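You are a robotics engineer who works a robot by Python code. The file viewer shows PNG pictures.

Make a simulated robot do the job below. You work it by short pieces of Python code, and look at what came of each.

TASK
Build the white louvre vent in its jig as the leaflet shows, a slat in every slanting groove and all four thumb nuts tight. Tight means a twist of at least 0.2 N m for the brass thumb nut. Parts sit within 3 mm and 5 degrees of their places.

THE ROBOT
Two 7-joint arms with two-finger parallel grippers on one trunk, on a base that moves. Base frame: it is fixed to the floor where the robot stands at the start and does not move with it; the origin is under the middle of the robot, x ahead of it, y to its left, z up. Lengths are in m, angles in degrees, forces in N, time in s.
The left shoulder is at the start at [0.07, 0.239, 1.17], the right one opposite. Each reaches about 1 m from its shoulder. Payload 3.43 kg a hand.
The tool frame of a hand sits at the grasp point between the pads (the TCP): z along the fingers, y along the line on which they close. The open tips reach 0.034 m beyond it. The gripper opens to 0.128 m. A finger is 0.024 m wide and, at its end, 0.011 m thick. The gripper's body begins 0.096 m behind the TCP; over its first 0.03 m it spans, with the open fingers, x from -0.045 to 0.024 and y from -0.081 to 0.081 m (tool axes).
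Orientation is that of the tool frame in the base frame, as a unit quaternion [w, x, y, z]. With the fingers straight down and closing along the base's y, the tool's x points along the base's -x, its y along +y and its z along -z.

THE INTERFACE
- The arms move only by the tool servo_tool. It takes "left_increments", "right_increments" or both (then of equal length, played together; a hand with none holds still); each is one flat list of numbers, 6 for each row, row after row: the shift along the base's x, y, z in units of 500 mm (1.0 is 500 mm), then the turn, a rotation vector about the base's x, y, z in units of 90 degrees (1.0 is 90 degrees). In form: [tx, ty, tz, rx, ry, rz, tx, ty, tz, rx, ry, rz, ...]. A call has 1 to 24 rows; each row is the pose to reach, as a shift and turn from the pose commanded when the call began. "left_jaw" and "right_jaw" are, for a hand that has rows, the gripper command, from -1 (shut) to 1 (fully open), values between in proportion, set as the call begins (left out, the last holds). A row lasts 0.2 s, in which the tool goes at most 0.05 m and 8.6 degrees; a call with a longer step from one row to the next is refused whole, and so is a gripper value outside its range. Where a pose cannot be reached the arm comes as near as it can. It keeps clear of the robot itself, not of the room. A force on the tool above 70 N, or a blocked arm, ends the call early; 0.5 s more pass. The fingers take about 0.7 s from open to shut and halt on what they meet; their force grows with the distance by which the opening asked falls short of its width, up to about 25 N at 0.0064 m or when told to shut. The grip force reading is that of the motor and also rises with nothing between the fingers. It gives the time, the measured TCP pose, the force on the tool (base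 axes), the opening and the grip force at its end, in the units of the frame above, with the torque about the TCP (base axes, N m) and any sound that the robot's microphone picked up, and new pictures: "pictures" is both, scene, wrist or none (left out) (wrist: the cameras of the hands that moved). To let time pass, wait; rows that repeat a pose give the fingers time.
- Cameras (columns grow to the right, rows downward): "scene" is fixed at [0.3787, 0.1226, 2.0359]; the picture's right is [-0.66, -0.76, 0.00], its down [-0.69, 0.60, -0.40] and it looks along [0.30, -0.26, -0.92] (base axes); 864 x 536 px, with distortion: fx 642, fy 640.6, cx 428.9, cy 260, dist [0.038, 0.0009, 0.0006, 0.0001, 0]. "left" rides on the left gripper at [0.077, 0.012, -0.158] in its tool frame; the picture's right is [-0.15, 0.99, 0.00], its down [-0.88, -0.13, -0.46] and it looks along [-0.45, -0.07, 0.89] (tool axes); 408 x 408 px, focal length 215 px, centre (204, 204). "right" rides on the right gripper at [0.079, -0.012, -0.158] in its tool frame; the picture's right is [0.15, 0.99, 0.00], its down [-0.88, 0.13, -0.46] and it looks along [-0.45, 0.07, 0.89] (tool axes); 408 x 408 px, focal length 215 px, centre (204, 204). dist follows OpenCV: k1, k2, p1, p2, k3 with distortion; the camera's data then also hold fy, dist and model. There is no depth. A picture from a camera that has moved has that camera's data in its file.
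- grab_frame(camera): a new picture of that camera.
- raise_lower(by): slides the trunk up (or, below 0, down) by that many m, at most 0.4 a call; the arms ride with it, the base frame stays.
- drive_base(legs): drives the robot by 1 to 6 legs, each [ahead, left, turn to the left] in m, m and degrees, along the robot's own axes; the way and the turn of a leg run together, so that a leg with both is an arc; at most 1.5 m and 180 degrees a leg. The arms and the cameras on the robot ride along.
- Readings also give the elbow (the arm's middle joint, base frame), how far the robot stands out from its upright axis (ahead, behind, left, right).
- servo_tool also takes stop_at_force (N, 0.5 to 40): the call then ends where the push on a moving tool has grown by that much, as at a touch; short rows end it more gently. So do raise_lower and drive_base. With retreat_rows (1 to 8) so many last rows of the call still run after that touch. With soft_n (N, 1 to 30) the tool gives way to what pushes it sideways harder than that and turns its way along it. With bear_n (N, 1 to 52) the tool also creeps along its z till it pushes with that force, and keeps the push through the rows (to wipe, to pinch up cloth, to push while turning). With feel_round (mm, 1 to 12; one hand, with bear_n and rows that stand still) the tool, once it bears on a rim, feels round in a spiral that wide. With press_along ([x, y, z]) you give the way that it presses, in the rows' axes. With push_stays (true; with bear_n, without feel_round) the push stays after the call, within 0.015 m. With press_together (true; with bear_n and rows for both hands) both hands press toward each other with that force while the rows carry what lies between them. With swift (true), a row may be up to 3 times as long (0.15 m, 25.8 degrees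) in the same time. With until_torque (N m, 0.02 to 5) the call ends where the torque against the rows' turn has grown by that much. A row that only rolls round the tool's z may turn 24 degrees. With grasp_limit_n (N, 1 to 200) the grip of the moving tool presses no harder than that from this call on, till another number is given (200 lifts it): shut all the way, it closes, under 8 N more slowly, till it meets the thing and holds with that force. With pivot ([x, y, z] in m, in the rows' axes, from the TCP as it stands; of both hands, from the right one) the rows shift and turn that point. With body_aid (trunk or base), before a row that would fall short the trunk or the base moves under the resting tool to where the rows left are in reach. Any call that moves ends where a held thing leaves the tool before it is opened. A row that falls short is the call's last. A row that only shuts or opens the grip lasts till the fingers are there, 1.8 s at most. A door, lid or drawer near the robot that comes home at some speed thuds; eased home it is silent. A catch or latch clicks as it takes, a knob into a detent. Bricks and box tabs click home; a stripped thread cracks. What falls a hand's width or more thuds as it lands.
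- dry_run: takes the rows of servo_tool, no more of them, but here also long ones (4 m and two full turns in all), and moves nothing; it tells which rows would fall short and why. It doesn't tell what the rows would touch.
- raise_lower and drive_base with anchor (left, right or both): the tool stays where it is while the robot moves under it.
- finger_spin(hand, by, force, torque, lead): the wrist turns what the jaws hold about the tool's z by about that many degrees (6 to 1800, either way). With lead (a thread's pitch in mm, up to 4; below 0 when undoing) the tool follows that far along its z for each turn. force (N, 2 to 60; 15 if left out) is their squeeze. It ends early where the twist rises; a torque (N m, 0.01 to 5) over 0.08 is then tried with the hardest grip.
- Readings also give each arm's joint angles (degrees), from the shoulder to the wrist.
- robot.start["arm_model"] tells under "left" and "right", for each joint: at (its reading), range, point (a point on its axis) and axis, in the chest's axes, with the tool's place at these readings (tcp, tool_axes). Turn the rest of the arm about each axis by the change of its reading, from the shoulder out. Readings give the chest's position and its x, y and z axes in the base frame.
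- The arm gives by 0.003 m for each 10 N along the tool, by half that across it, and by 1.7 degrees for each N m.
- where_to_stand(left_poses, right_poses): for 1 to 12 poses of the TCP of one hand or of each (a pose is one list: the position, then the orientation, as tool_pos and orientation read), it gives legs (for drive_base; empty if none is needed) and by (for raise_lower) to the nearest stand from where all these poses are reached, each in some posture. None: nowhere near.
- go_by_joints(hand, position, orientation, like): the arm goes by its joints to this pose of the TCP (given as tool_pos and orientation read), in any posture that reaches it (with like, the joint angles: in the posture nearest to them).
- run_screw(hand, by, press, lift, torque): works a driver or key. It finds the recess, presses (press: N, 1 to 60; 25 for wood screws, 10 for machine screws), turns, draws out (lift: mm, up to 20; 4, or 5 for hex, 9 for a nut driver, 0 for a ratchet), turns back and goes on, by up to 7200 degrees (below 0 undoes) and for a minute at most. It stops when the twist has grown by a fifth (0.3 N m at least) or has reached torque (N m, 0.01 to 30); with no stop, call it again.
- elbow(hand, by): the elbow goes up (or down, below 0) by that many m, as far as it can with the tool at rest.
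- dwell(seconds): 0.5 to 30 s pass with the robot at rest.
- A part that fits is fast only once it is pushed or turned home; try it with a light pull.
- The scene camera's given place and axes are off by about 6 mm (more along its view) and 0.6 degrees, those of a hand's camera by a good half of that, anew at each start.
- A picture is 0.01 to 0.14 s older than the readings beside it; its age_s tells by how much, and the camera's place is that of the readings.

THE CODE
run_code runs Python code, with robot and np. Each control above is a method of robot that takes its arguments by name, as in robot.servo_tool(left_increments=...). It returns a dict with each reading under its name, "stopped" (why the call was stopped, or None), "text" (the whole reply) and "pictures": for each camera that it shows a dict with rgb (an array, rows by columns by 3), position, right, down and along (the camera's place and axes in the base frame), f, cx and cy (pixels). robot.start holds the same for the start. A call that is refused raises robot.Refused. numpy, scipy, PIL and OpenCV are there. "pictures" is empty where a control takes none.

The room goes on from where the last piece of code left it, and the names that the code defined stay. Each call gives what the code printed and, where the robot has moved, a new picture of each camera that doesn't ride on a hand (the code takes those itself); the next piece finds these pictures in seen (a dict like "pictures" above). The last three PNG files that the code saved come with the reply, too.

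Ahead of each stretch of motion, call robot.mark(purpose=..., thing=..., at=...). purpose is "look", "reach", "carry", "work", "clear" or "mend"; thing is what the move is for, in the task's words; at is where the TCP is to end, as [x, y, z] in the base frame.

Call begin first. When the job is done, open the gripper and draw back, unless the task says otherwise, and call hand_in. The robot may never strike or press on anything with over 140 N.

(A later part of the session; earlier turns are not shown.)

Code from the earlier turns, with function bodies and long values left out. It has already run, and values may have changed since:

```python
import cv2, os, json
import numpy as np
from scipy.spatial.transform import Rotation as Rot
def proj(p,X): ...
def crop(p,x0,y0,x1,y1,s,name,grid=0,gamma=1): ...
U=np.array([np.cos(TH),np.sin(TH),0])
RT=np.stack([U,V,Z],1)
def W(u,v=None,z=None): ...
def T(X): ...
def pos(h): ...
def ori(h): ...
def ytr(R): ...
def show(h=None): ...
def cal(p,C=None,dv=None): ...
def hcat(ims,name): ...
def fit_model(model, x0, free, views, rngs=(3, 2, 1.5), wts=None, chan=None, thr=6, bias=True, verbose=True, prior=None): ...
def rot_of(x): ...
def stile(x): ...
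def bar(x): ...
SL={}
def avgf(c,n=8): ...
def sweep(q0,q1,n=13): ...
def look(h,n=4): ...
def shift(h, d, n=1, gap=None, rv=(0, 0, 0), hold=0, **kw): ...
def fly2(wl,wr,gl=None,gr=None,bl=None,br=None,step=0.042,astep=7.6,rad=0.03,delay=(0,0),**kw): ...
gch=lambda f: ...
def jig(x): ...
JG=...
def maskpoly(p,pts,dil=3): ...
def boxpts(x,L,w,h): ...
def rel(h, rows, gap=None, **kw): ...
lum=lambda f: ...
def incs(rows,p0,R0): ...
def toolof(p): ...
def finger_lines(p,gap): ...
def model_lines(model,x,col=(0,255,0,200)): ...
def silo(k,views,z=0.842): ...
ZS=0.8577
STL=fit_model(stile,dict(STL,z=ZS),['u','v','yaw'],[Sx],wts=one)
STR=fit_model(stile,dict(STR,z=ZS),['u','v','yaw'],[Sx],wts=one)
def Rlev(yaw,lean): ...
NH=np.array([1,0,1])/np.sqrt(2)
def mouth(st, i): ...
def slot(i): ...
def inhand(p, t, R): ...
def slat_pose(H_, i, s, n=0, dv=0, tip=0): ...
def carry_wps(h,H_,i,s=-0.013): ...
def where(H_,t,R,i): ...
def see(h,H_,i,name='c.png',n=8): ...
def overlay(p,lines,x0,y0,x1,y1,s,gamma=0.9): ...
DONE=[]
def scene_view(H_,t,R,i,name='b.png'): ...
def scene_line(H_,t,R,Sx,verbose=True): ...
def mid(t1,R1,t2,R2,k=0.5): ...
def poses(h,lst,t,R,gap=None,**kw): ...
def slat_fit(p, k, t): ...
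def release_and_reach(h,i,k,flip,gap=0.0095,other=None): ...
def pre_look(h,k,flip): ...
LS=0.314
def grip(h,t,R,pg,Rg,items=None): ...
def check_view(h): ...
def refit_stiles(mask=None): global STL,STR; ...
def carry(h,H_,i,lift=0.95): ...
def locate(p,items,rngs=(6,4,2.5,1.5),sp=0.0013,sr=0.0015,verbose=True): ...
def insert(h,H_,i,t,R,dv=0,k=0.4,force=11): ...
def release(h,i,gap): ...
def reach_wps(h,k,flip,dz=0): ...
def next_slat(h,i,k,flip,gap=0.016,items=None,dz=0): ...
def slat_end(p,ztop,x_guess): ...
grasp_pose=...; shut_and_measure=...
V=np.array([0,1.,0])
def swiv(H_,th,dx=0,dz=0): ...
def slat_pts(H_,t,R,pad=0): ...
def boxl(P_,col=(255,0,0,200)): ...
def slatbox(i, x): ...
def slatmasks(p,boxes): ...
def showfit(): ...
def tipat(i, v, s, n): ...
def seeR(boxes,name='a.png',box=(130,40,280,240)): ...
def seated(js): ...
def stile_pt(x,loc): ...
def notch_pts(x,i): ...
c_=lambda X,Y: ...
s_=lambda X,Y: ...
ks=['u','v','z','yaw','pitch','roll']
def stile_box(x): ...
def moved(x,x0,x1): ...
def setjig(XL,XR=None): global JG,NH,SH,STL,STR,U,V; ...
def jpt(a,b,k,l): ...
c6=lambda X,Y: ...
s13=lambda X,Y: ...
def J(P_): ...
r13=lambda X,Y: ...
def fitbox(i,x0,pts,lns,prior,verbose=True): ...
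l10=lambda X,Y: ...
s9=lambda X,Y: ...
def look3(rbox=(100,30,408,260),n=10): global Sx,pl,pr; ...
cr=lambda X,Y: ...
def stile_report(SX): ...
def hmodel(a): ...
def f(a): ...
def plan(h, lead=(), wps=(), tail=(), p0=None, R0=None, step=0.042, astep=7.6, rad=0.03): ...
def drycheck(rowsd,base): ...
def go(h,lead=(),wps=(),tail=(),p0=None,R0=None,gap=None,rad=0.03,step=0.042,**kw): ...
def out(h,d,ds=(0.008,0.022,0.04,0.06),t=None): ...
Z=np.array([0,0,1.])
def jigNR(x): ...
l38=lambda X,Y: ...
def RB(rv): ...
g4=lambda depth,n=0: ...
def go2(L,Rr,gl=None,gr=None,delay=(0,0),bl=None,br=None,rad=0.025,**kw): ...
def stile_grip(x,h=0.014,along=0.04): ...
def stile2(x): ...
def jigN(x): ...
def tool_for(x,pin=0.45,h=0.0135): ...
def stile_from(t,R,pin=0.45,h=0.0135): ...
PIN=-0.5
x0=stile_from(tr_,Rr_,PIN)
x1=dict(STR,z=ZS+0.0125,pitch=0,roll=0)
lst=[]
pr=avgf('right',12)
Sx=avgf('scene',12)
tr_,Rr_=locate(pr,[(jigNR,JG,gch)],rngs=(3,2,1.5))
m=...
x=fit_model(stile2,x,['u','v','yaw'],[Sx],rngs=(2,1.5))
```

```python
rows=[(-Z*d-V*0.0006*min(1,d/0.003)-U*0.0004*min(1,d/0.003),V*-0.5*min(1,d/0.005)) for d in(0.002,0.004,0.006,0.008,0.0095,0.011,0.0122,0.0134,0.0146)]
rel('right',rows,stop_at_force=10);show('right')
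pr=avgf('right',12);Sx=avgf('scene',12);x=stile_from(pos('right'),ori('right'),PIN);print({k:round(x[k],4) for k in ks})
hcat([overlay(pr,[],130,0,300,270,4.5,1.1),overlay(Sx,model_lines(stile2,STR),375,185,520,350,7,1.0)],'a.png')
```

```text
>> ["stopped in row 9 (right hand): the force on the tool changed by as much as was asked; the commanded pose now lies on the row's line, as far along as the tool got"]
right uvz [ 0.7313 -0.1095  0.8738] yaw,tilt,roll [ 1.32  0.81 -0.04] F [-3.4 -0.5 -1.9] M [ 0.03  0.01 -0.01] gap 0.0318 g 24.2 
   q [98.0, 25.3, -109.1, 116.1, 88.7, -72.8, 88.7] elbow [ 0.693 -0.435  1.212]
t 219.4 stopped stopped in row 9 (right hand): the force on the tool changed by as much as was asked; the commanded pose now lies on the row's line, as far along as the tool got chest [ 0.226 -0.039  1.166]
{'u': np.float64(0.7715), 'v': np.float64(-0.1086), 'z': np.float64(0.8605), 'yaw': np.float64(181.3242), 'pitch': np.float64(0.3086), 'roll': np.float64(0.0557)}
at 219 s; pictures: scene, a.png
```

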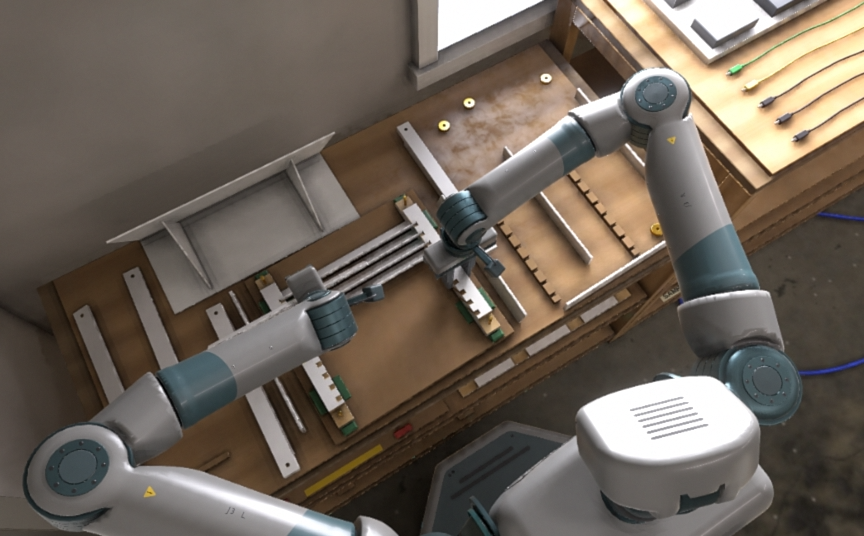

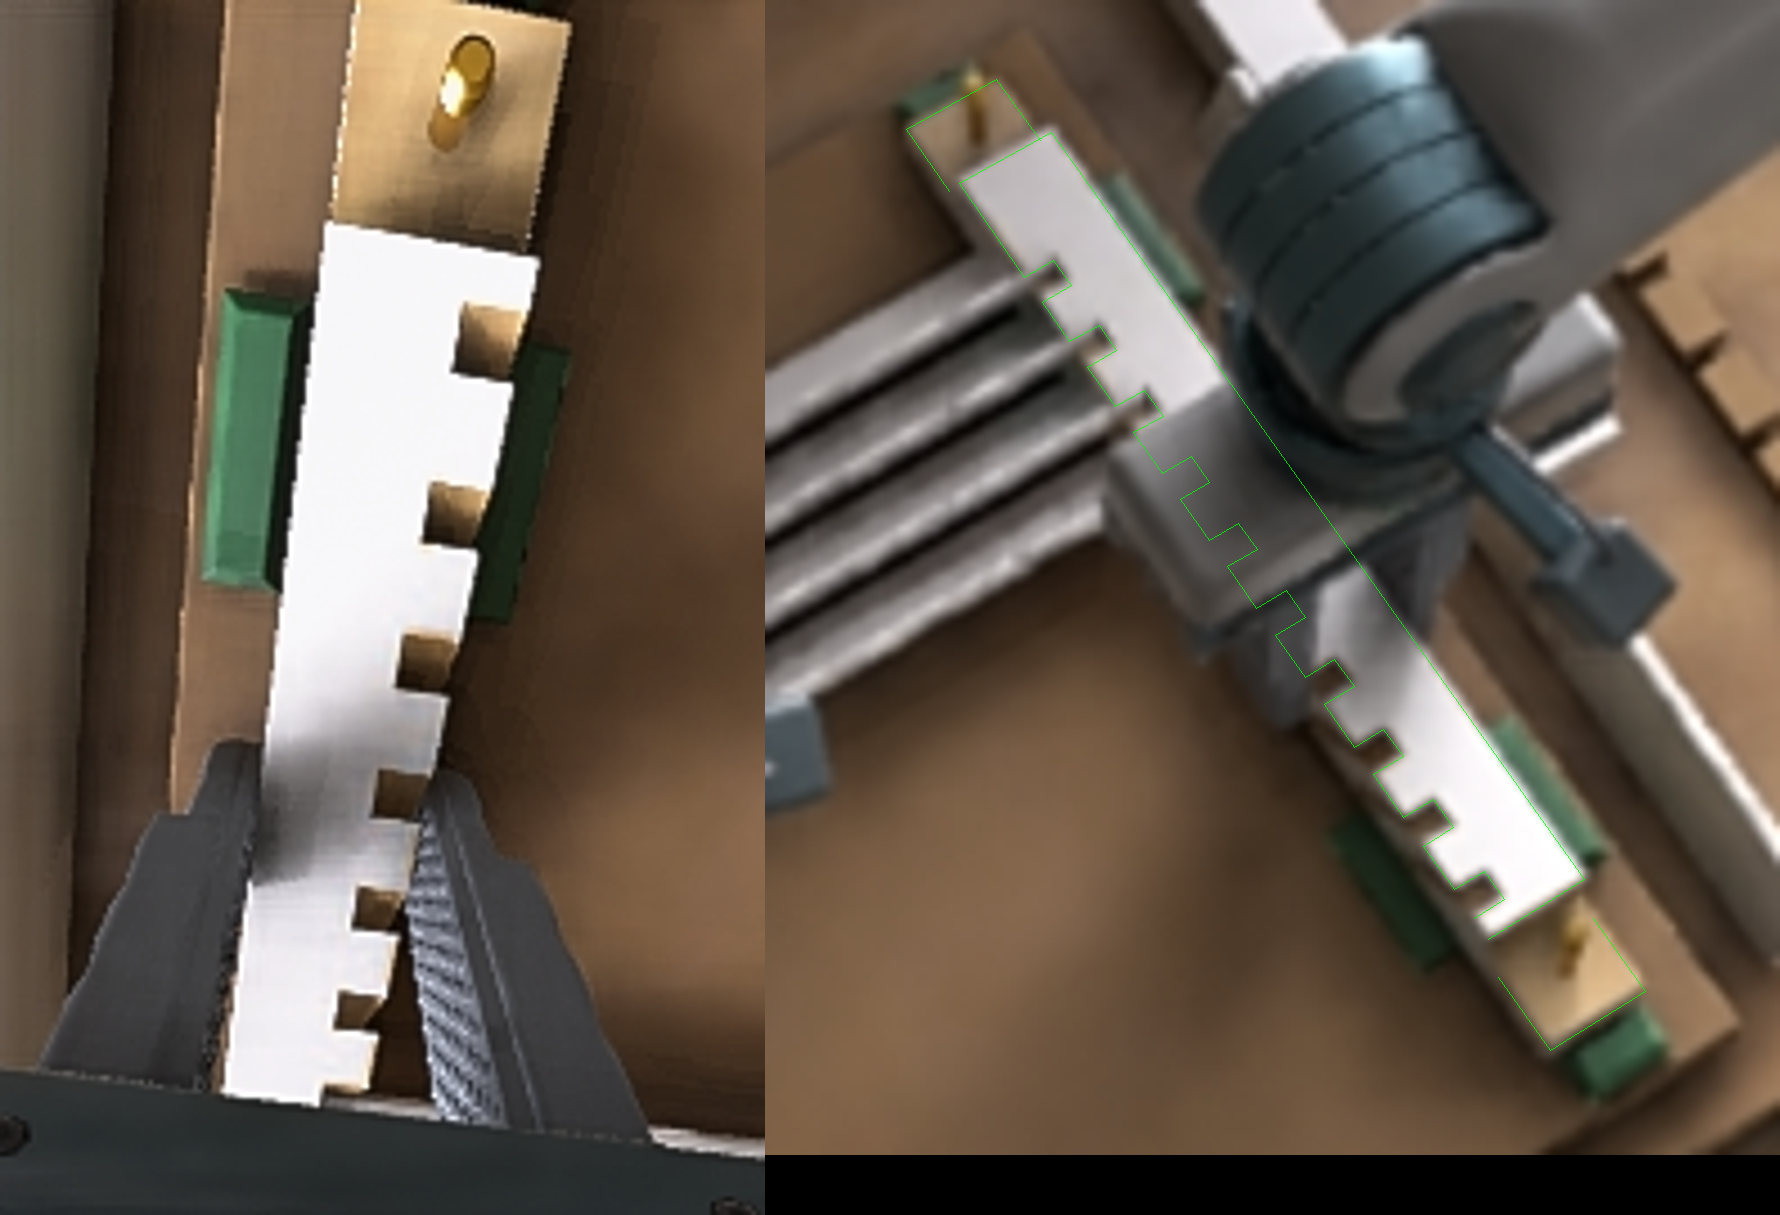

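```python
rows=[(-Z*d-V*0.001*k-U*0.0011*k,(0,0,0)) for d,k in((0,0.6),(0.0005,1),(0.0015,1),(0.0025,1),(0.0035,1),(0.0045,1),(0.0045,1),(0.0045,1))]
rel('right',rows,stop_at_force=14);show('right')
pr=avgf('right',12);Sx=avgf('scene',12);x=stile_from(pos('right'),ori('right'),PIN);print({k:round(x[k],4) for k in ks})
hcat([overlay(pr,[],130,0,300,270,4.5,1.1),overlay(Sx,model_lines(stile2,STR),375,185,520,350,7,1.0)],'a.png')
```

```text
right uvz [ 0.731  -0.1113  0.872 ] yaw,tilt,roll [1.33 0.8  0.08] F [-0.  -1.7  7. ] M [ 0.07  0.04 -0.04] gap 0.0318 g 24.5 
   q [97.7, 25.4, -109.2, 116.1, 88.3, -72.7, 88.6] elbow [ 0.692 -0.432  1.212]
t 221.2 stopped None chest [ 0.225 -0.039  1.167]
{'u': np.float64(0.7712), 'v': np.float64(-0.1104), 'z': np.float64(0.8587), 'yaw': np.float64(181.325), 'pitch': np.float64(0.3003), 'roll': np.float64(-0.0586)}
at 221 s; pictures: scene, a.png
```

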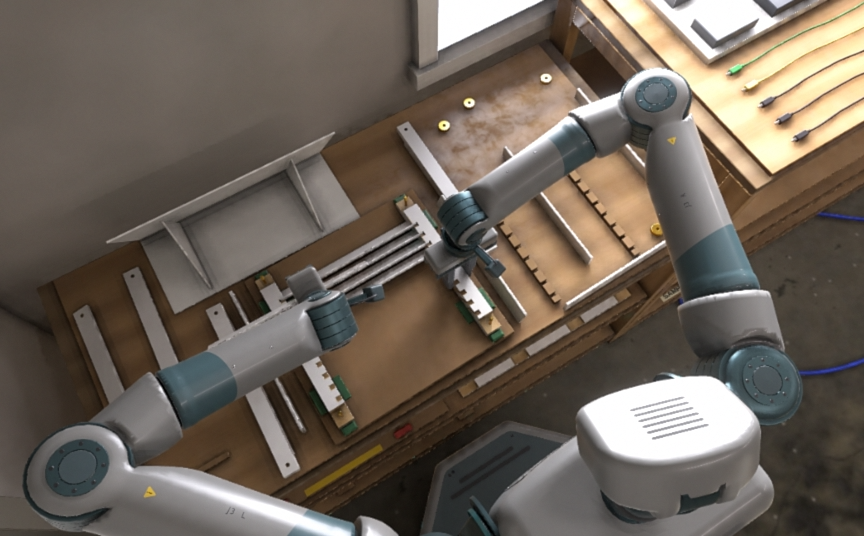

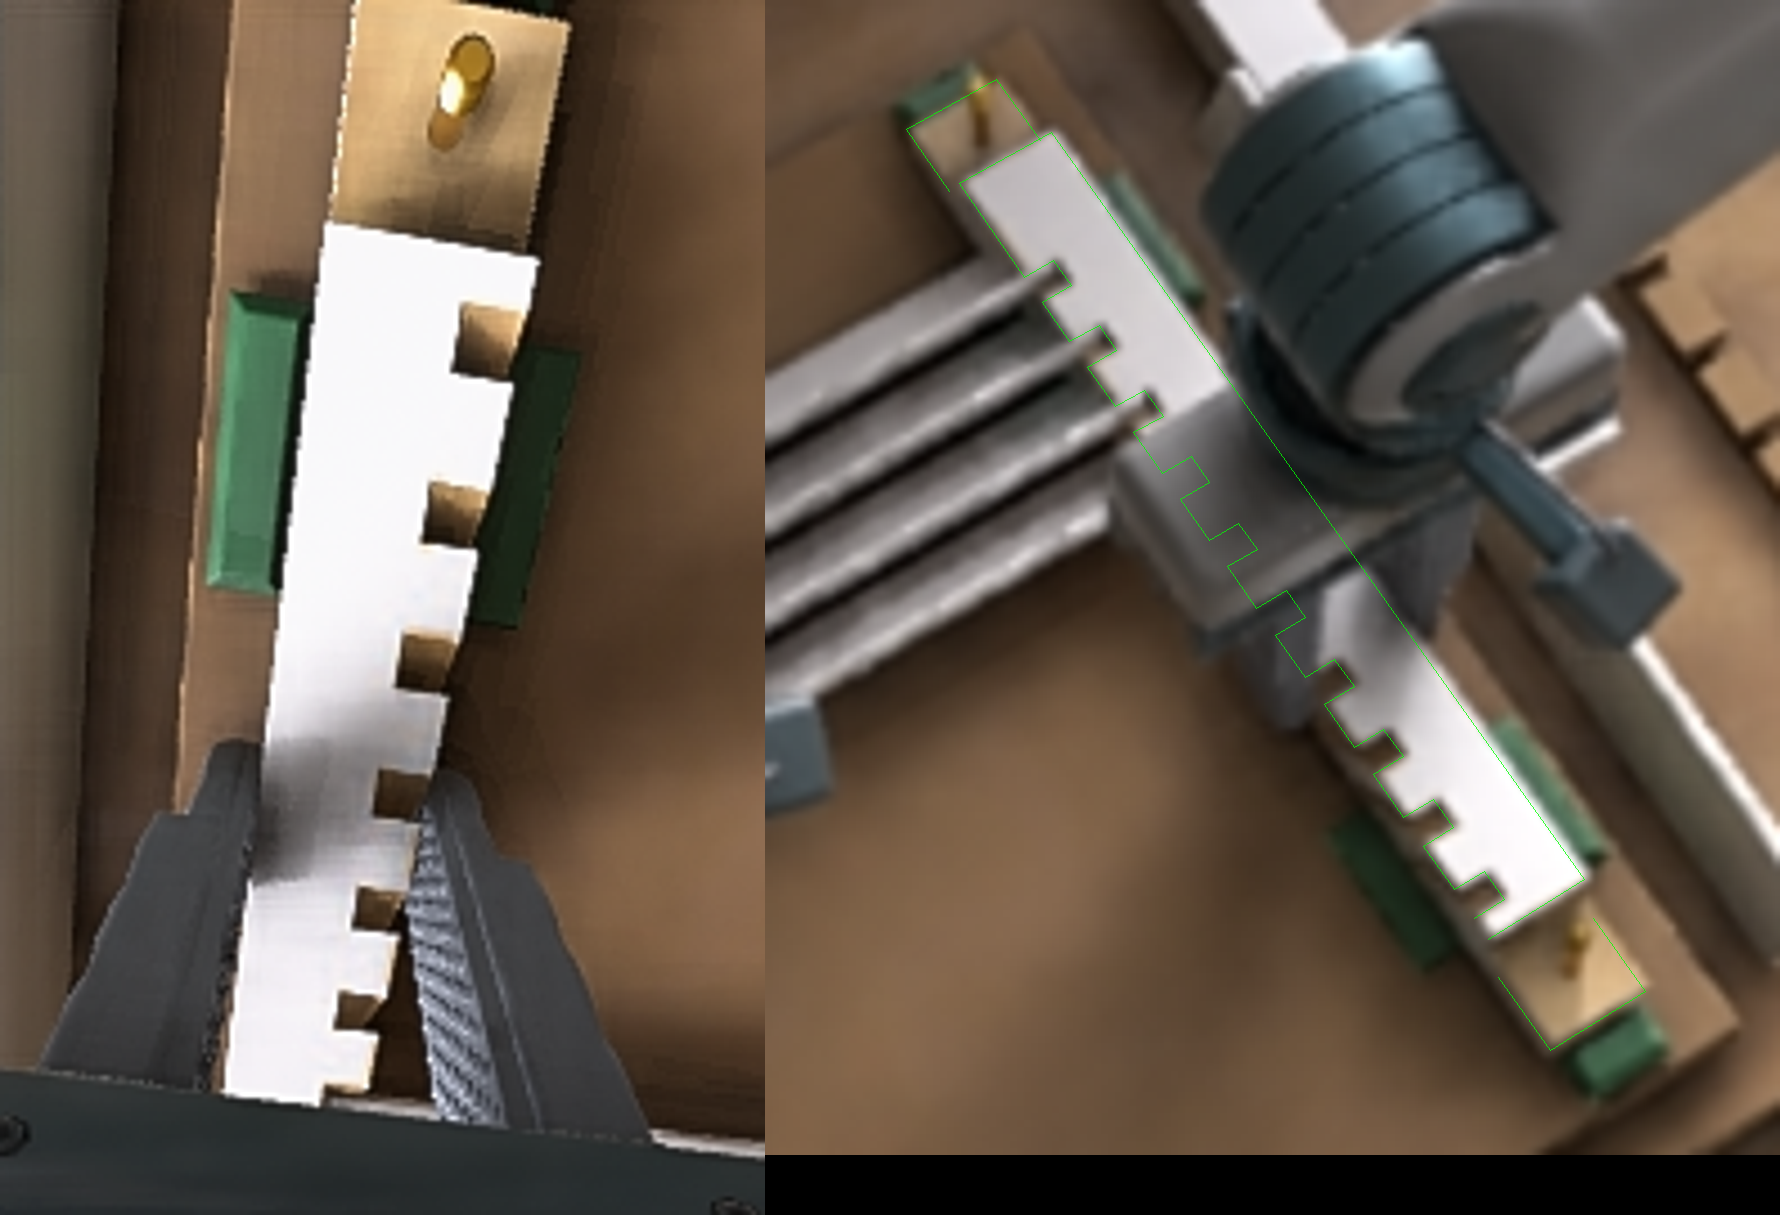

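```python
robot.mark(purpose='clear',thing='right stile',at=list(W(T(pos('right'))+0.07*Z)))
shift('right',Z*0.0015,gap=0.046);show('right')
pF,RF=grasp_pose(dict(SL['F']));pF=pF+[0,0,0.0015]
lead=out('right',Z,(0.007,0.02,0.04,0.06))
go('right',lead,[(lead[-1][0]+[0,-0.03,0.02],None),(pF+[0,0.02,0.085],RF),(pF+[0,0,0.05],RF)],[(pF+[0,0,0.036],RF),(pF+[0,0,0.03],RF)]);show('right')
pr=avgf('right',10);Sx=avgf('scene',14);pl=avgf('left',8)
m=np.zeros(Sx['rgb'].shape[:2],np.uint8);cv2.fillConvexPoly(m,np.array([[280,283],[300,262],[360,285],[360,345],[300,362],[200,400],[200,345]]),1);Sx['mask']=m>0
XRn=fit_model(stile,STR,['u','v','yaw'],[Sx],rngs=(1.5,1.5));XLn=fit_model(stile2,STL,['u','v','yaw'],[Sx],rngs=(1.5,1.5));print(STR,STL)
overlay(Sx,model_lines(stile2,STR)+model_lines(stile2,STL),240,175,540,445,5.5,1.0).save('a.png')
overlay(pr,model_lines(bar,SL['F']),0,0,408,280,4,1.0).save('b.png')
```

```text
right uvz [ 0.7314 -0.1111  0.8702] yaw,tilt,roll [1.33 0.67 0.18] F [0.3 0.4 0.5] M [-0.01 -0.01  0.03] gap 0.0457 g 0.1 
   q [97.6, 25.5, -109.2, 116.2, 88.3, -72.7, 88.7] elbow [ 0.688 -0.432  1.211]
t 222.0 stopped None chest [ 0.226 -0.039  1.167]
right uvz [ 0.7439 -0.3716  0.8937] yaw,tilt,roll [ 0.64  0.26 -0.32] F [ 0.3 -0.7 -0.8] M [-0.01 -0.01  0.01] gap 0.0457 g 0.1 
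   q [102.8, 58.9, -112.3, 117.8, 90.0, -77.0, 57.3] elbow [ 0.538 -0.63   1.207]
t 225.2 stopped None chest [ 0.224 -0.039  1.164]
{'u': 0.7714, 'v': -0.1118, 'yaw': 181.34} bias [0.13] n [143] med 0.08
{'u': 0.7641, 'v': 0.2167, 'yaw': 1.33} bias [0.19] n [113] med 0.09
{'L': 0.278, 'w': 0.032, 'n0': np.float64(0.014691659509547794), 'pit': np.float64(0.024951845890448146), 'm': 0.0098, 'd': np.float64(0.010000251985491185), 'z': 0.8577, 'u': np.float64(0.7716181016457712), 'v': np.float64(-0.11019549983430005), 'yaw': np.float64(181.29679015374032), 'e': 1, 's': -1, 'pitch': 0} {'L': 0.278, 'w': 0.032, 'n0': np.float64(0.014558081896068208), 'pit': np.float64(0.025005776084216325), 'm': 0.0098, 'd': np.float64(0.009977985224062536), 'z': 0.8577, 'u': np.float64(0.764256434667699), 'v': np.float64(0.21813625916274532), 'yaw': np.float64(1.2927926932025968), 'e': -1, 's': -1, 'pitch': 0}
at 225 s; pictures: scene, a.png, b.png
```

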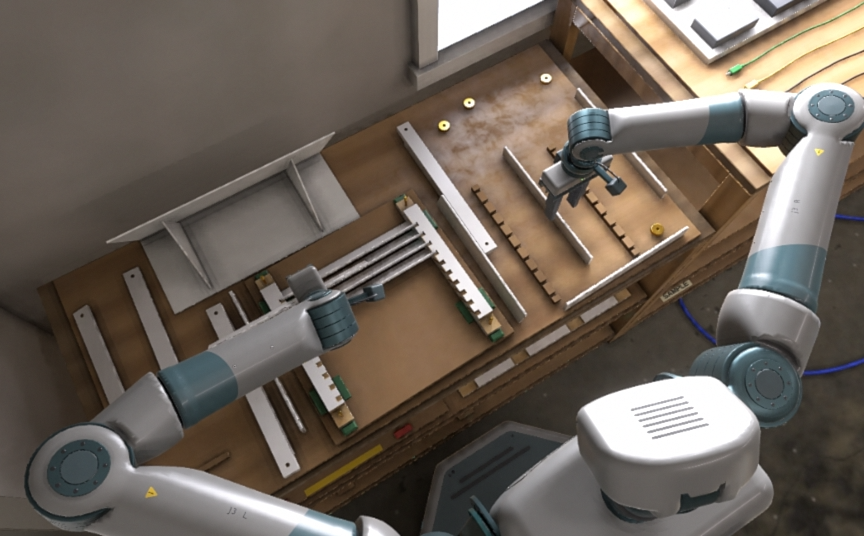

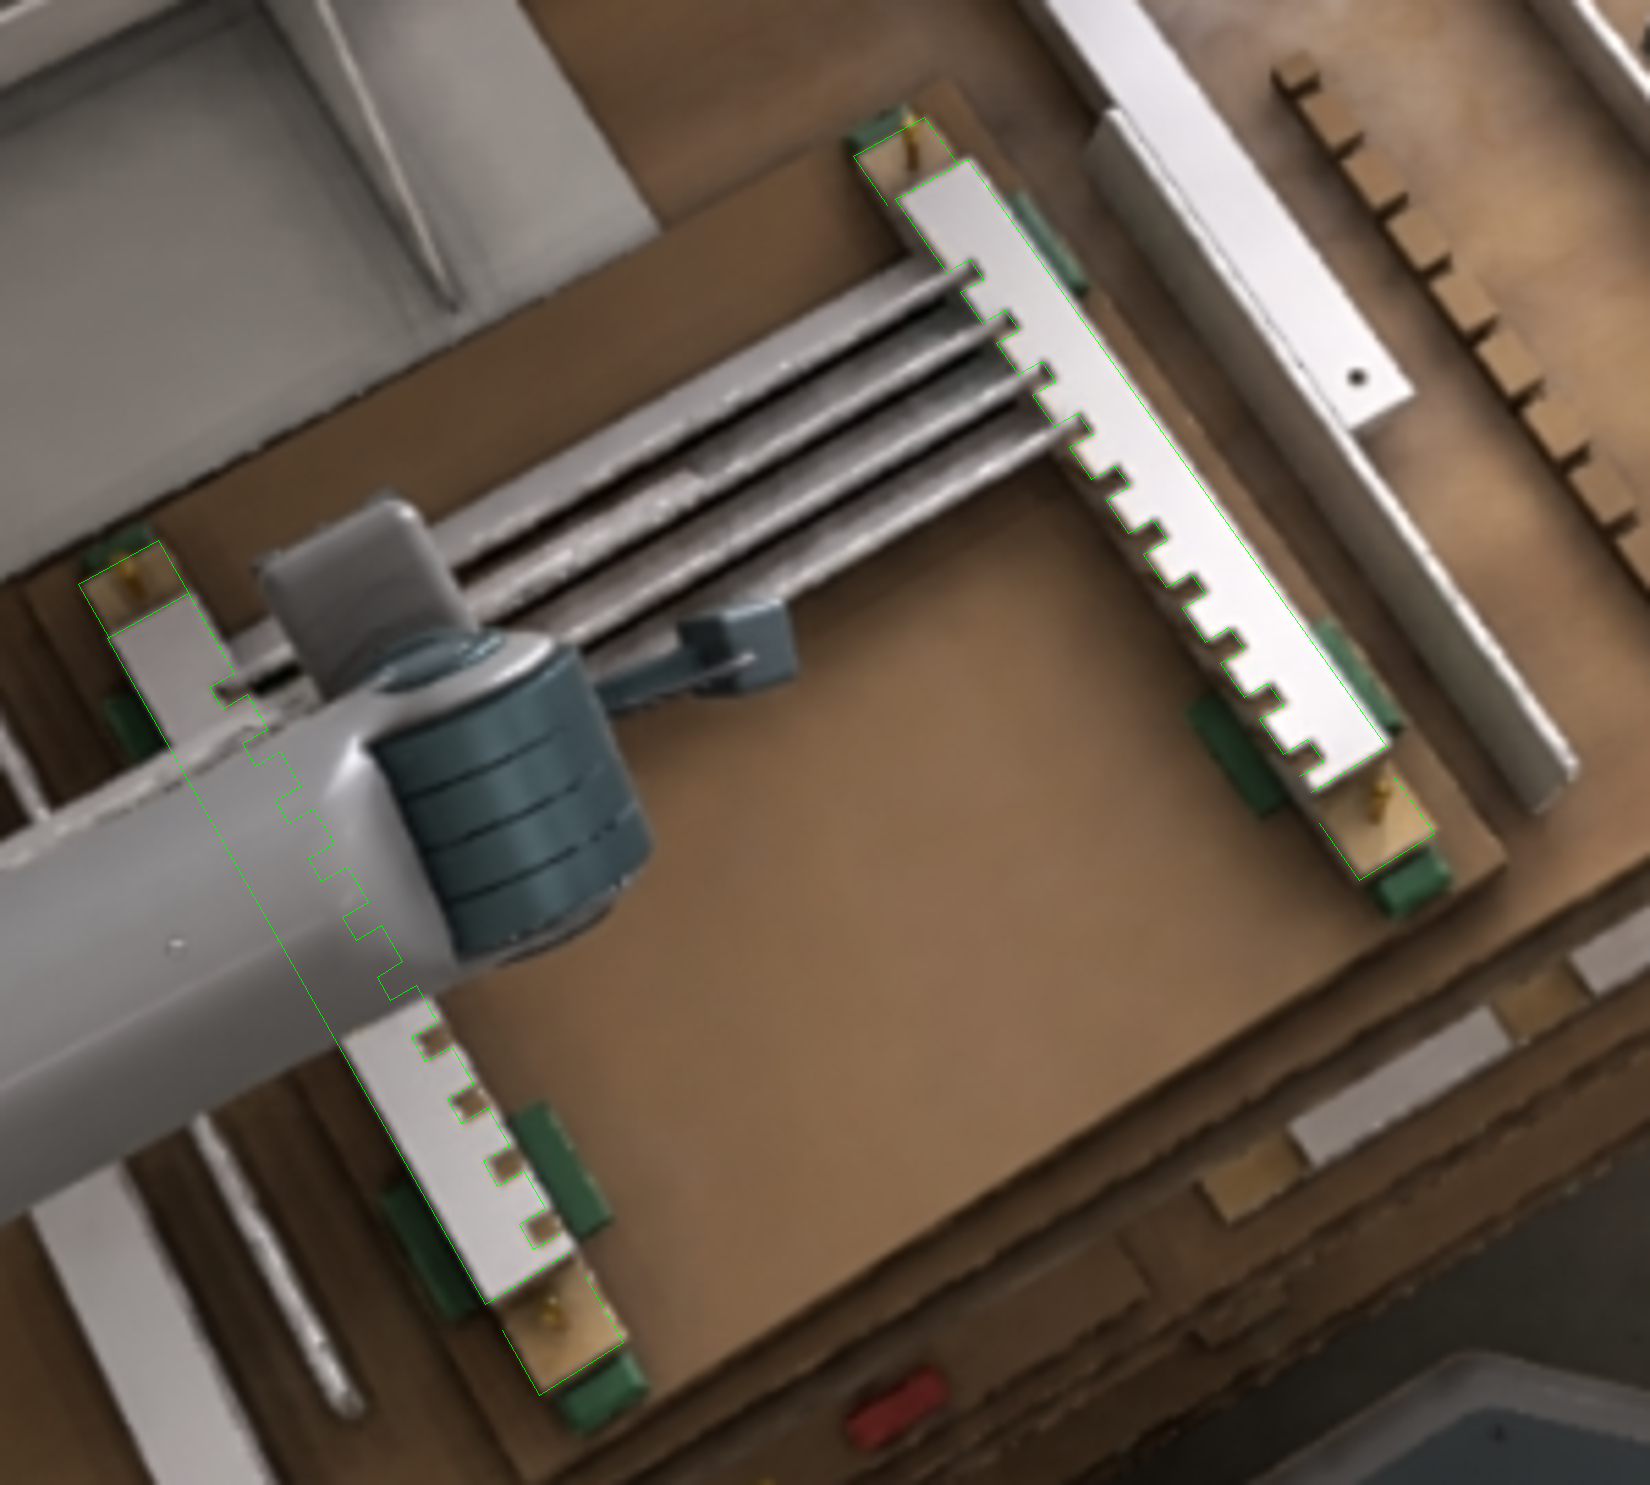

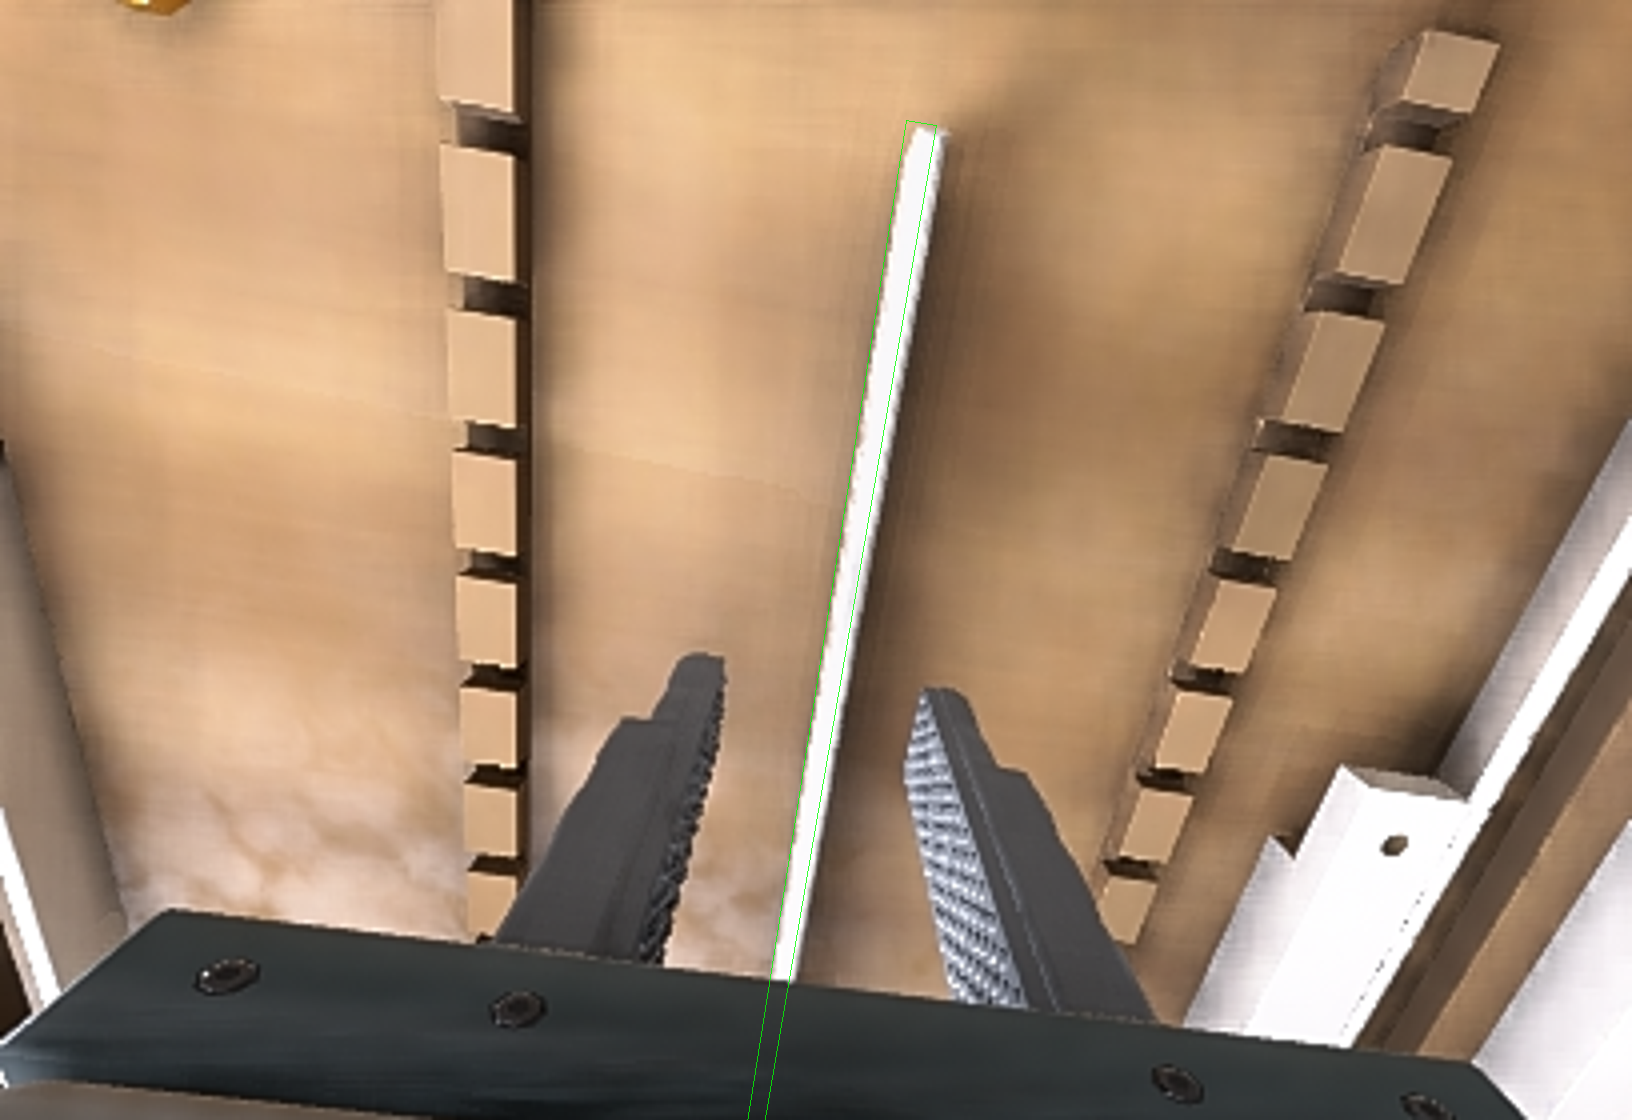

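```python
setjig(XLn,XRn);DONE[:]=[0,1,2,3];YP=slot(4)[2];RP=Rlev(YP,45)
H4=dict(A=np.array([0.1178,0,0.0543]),B=np.array([0.1178-LS,0,0.0558]))
tr_,Rr_=locate(pr,[(bar,SL['F'])],rngs=(3,2,1.5));print(T(tr_),ytr(Rr_))
tb=tr_.copy();tb[2]=pos('right')[2]
p4,R4p=slat_pose(H4,4,-0.0055,0.0075,0.002,0.008)
Lw=([],[(p4+0.025*NH+[0,0.02,0.04],Rlev(YP,41)),(p4+0.02*NH+[0,0,0.005],R4p)],[(p4+0.009*NH,R4p),(p4+0.003*NH,R4p),(p4,R4p)])
Rw=([(pF+[0,0,d],RF) for d in(0.022,0.012,0.004,0)],[],[])
robot.mark(purpose='carry',thing='slat 5 back to its grooves',at=list(W(slat_pose(H4,4,0.039)[0])))
go2(Lw,Rw,gr=0.016,br=(tb,Rr_),delay=(0,1));show()
HF=shut_and_measure('right')
pl,tp,Rr,w=see('left',H4,4);Sx=avgf('scene',10);scene_line(H4,tp,Rr,Sx);scene_view(H4,tp,Rr,4);
```

```text
view shift mm [-1.5 -1.2 -0.3] deg [-0.02  0.01  0.06] bias 0.52 n [81] med 0.16
[ 0.74384224 -0.37227545  0.89337499] [ 0.61  0.38 -0.33]
left uvz [0.7286 0.012  0.9058] yaw,tilt,roll [93.06 44.94  3.27] F [ 0.7  0.5 -0.1] M [-0.05  0.01  0.02] gap 0.0049 g 24.9 
   q [98.8, 13.0, -118.0, 138.1, -138.0, 97.2, 42.6] elbow [0.711 0.271 1.219]
right uvz [ 0.7448 -0.3666  0.8616] yaw,tilt,roll [ 0.06 -0.23 -0.02] F [-0.2  0.1 -0.4] M [-0.02 -0.02  0.  ] gap 0.016 g 0.1 
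   q [99.2, 57.7, -113.1, 116.8, 87.4, -74.3, 58.6] elbow [ 0.544 -0.626  1.194]
t 228.0 stopped None chest [ 0.224 -0.04   1.166]
right uvz [ 0.745  -0.3667  0.8616] yaw,tilt,roll [ 0.06 -0.24  0.09] F [ 0.6 -0.1  0.9] M [-0.04  0.07  0.02] gap 0.0049 g 25.1 
   q [99.2, 57.8, -113.1, 116.8, 87.4, -74.3, 58.5] elbow [ 0.544 -0.626  1.194]
t 228.6 stopped None chest [ 0.224 -0.04   1.166]
[ 0.74502785 -0.36614899  0.86158672] [ 0.11 -0.15 -0.1 ]
  end step 73 of level 248 -> 146
end x 0.1182 y0 0.0000 yaw 0.00 top z 0.0199 lead z 0.0527 0.0519
view shift mm [-1.3 -0.4 -1.1] deg [-0.03  0.22  0.08] bias 0.05 n [71] med 0.13
[0.72909594 0.0100564  0.90446729] [93.29 44.74  3.33]
  end A: s -2.2 n 6.5 play 0.5  end B: s -8.9 n 6.2 play 2.3
  scene: n error at A 2.7 at B -0.5 (n=16, med 0.14)
  scene: n error at A 3.4 at B 0.1 (n=15, med 0.61)
at 229 s; pictures: scene, a.png, c.png, b.png
```

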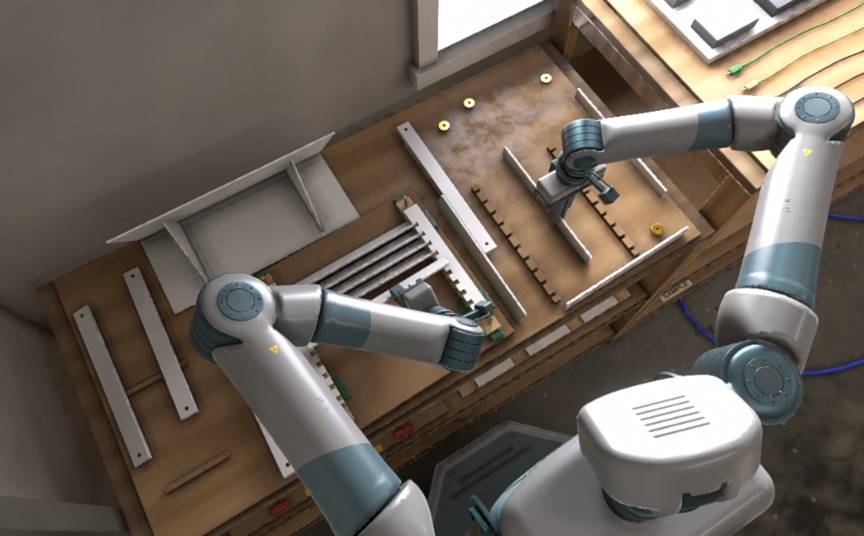

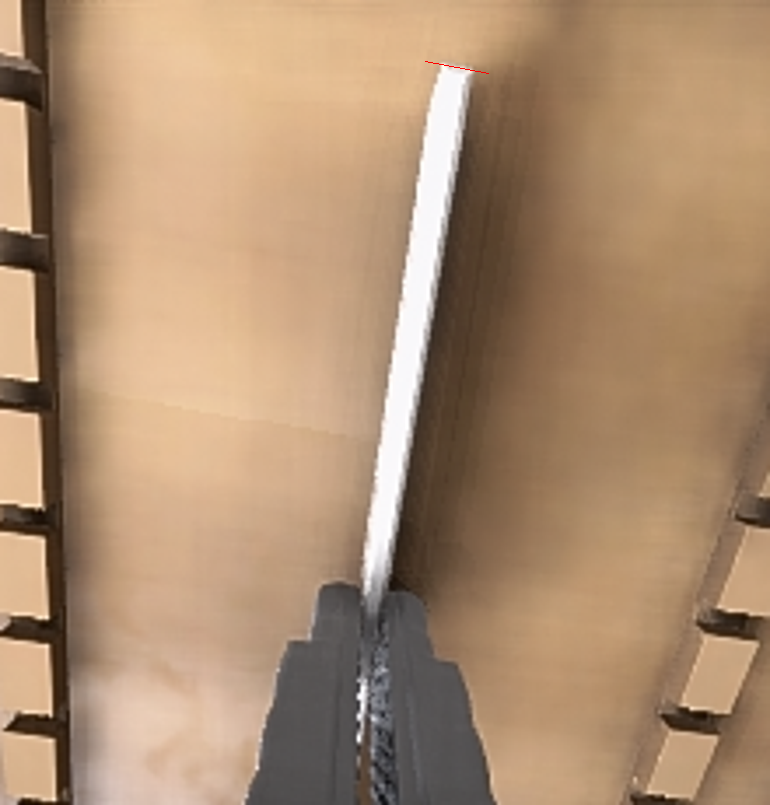

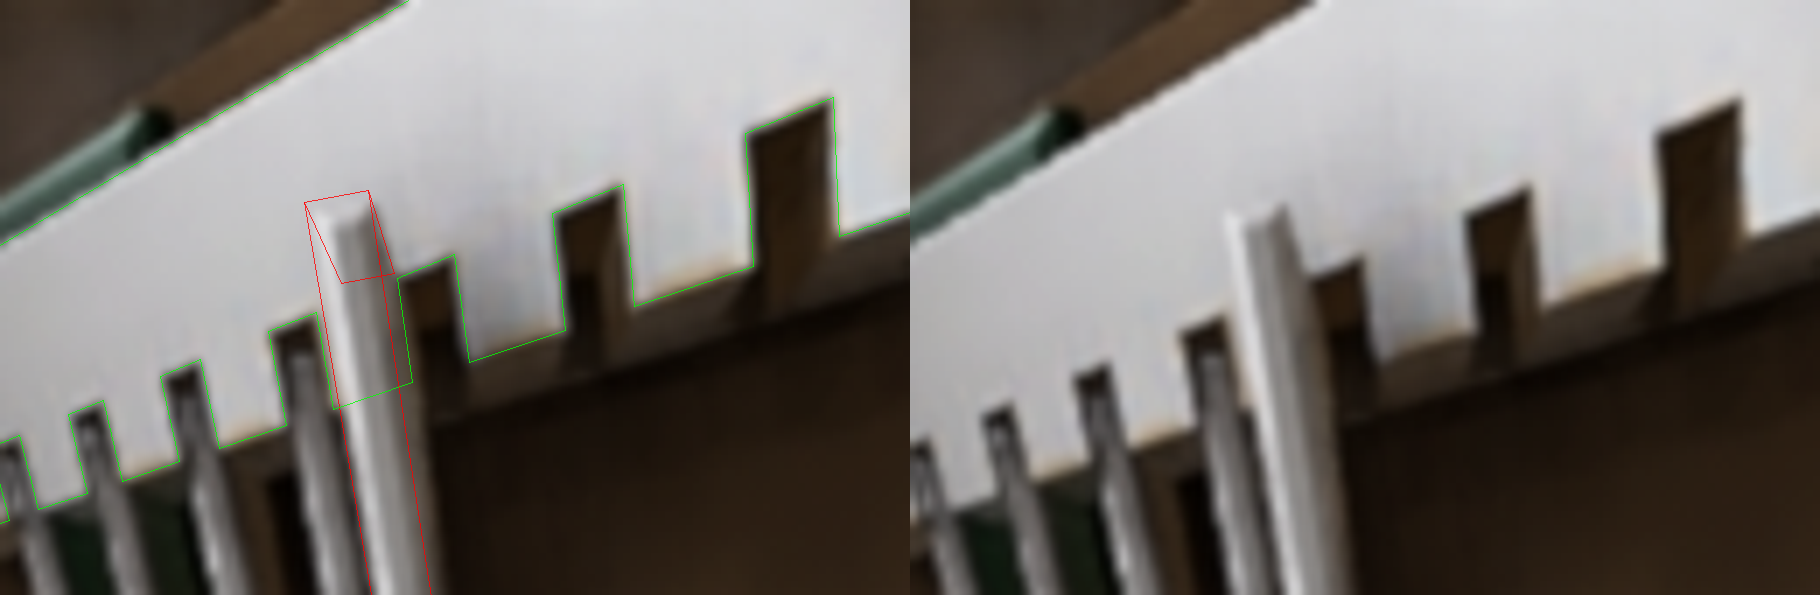

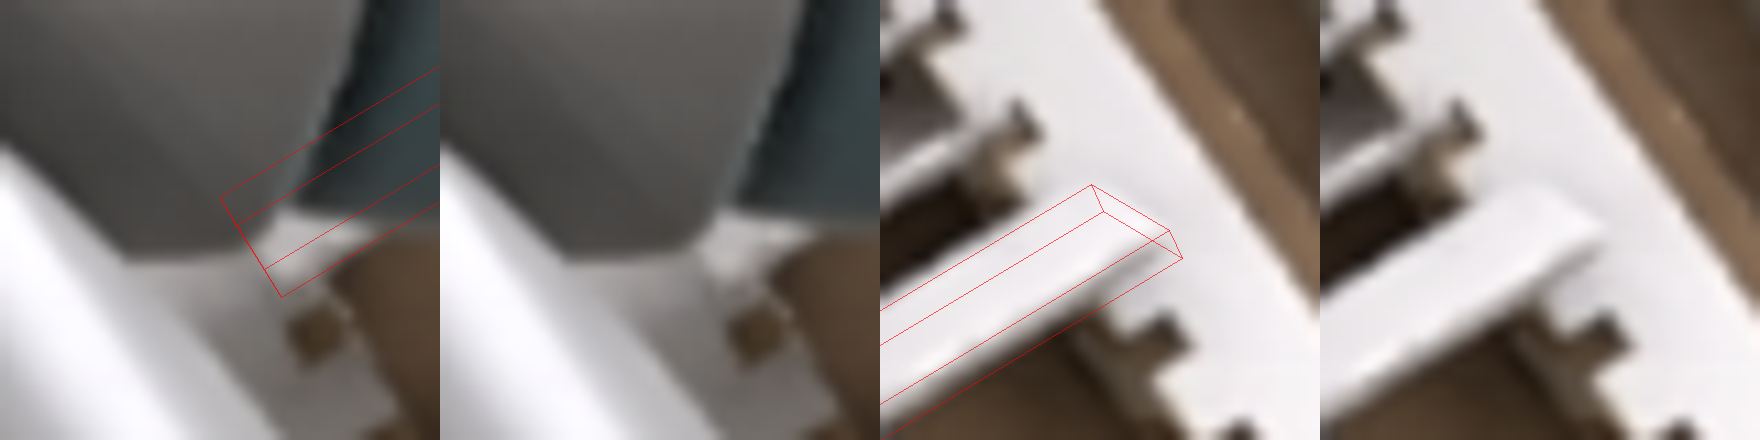

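```python
def hm(a):
    A_=np.array([a[0],0,a[1]]);d=np.array([-np.sqrt(LS**2-(a[2]-a[1])**2),0,a[2]-a[1]]);B_=A_+d;w=np.array([d[2],0,-d[0]])/LS*0.033;return dict(A=A_,B=B_,w=w)
Sx=avgf('scene',20)
crop(Sx,370,240,465,310,14,'a.png',10,1.0);crop(Sx,295,325,335,360,20,'b.png',10,0.8);crop(pl,160,15,200,65,20,'c.png',5,2.0)
P_=W(slat_pts(H4,tp,Rr));print(proj(cal(Sx),P_).round(1),proj(cal(pl),P_[:4]).round(1))
```

```text
[[443.9 259.8]
 [442.7 257.3]
 [451.  264. ]
 [449.8 261.4]
 [305.  343. ]
 [303.5 340.5]
 [309.1 349.5]
 [307.6 347. ]] [[185.8  38.5]
 [178.3  39.9]
 [182.1  26.7]
 [173.   28.4]]
at 229 s; pictures: a.png, b.png, c.png
```

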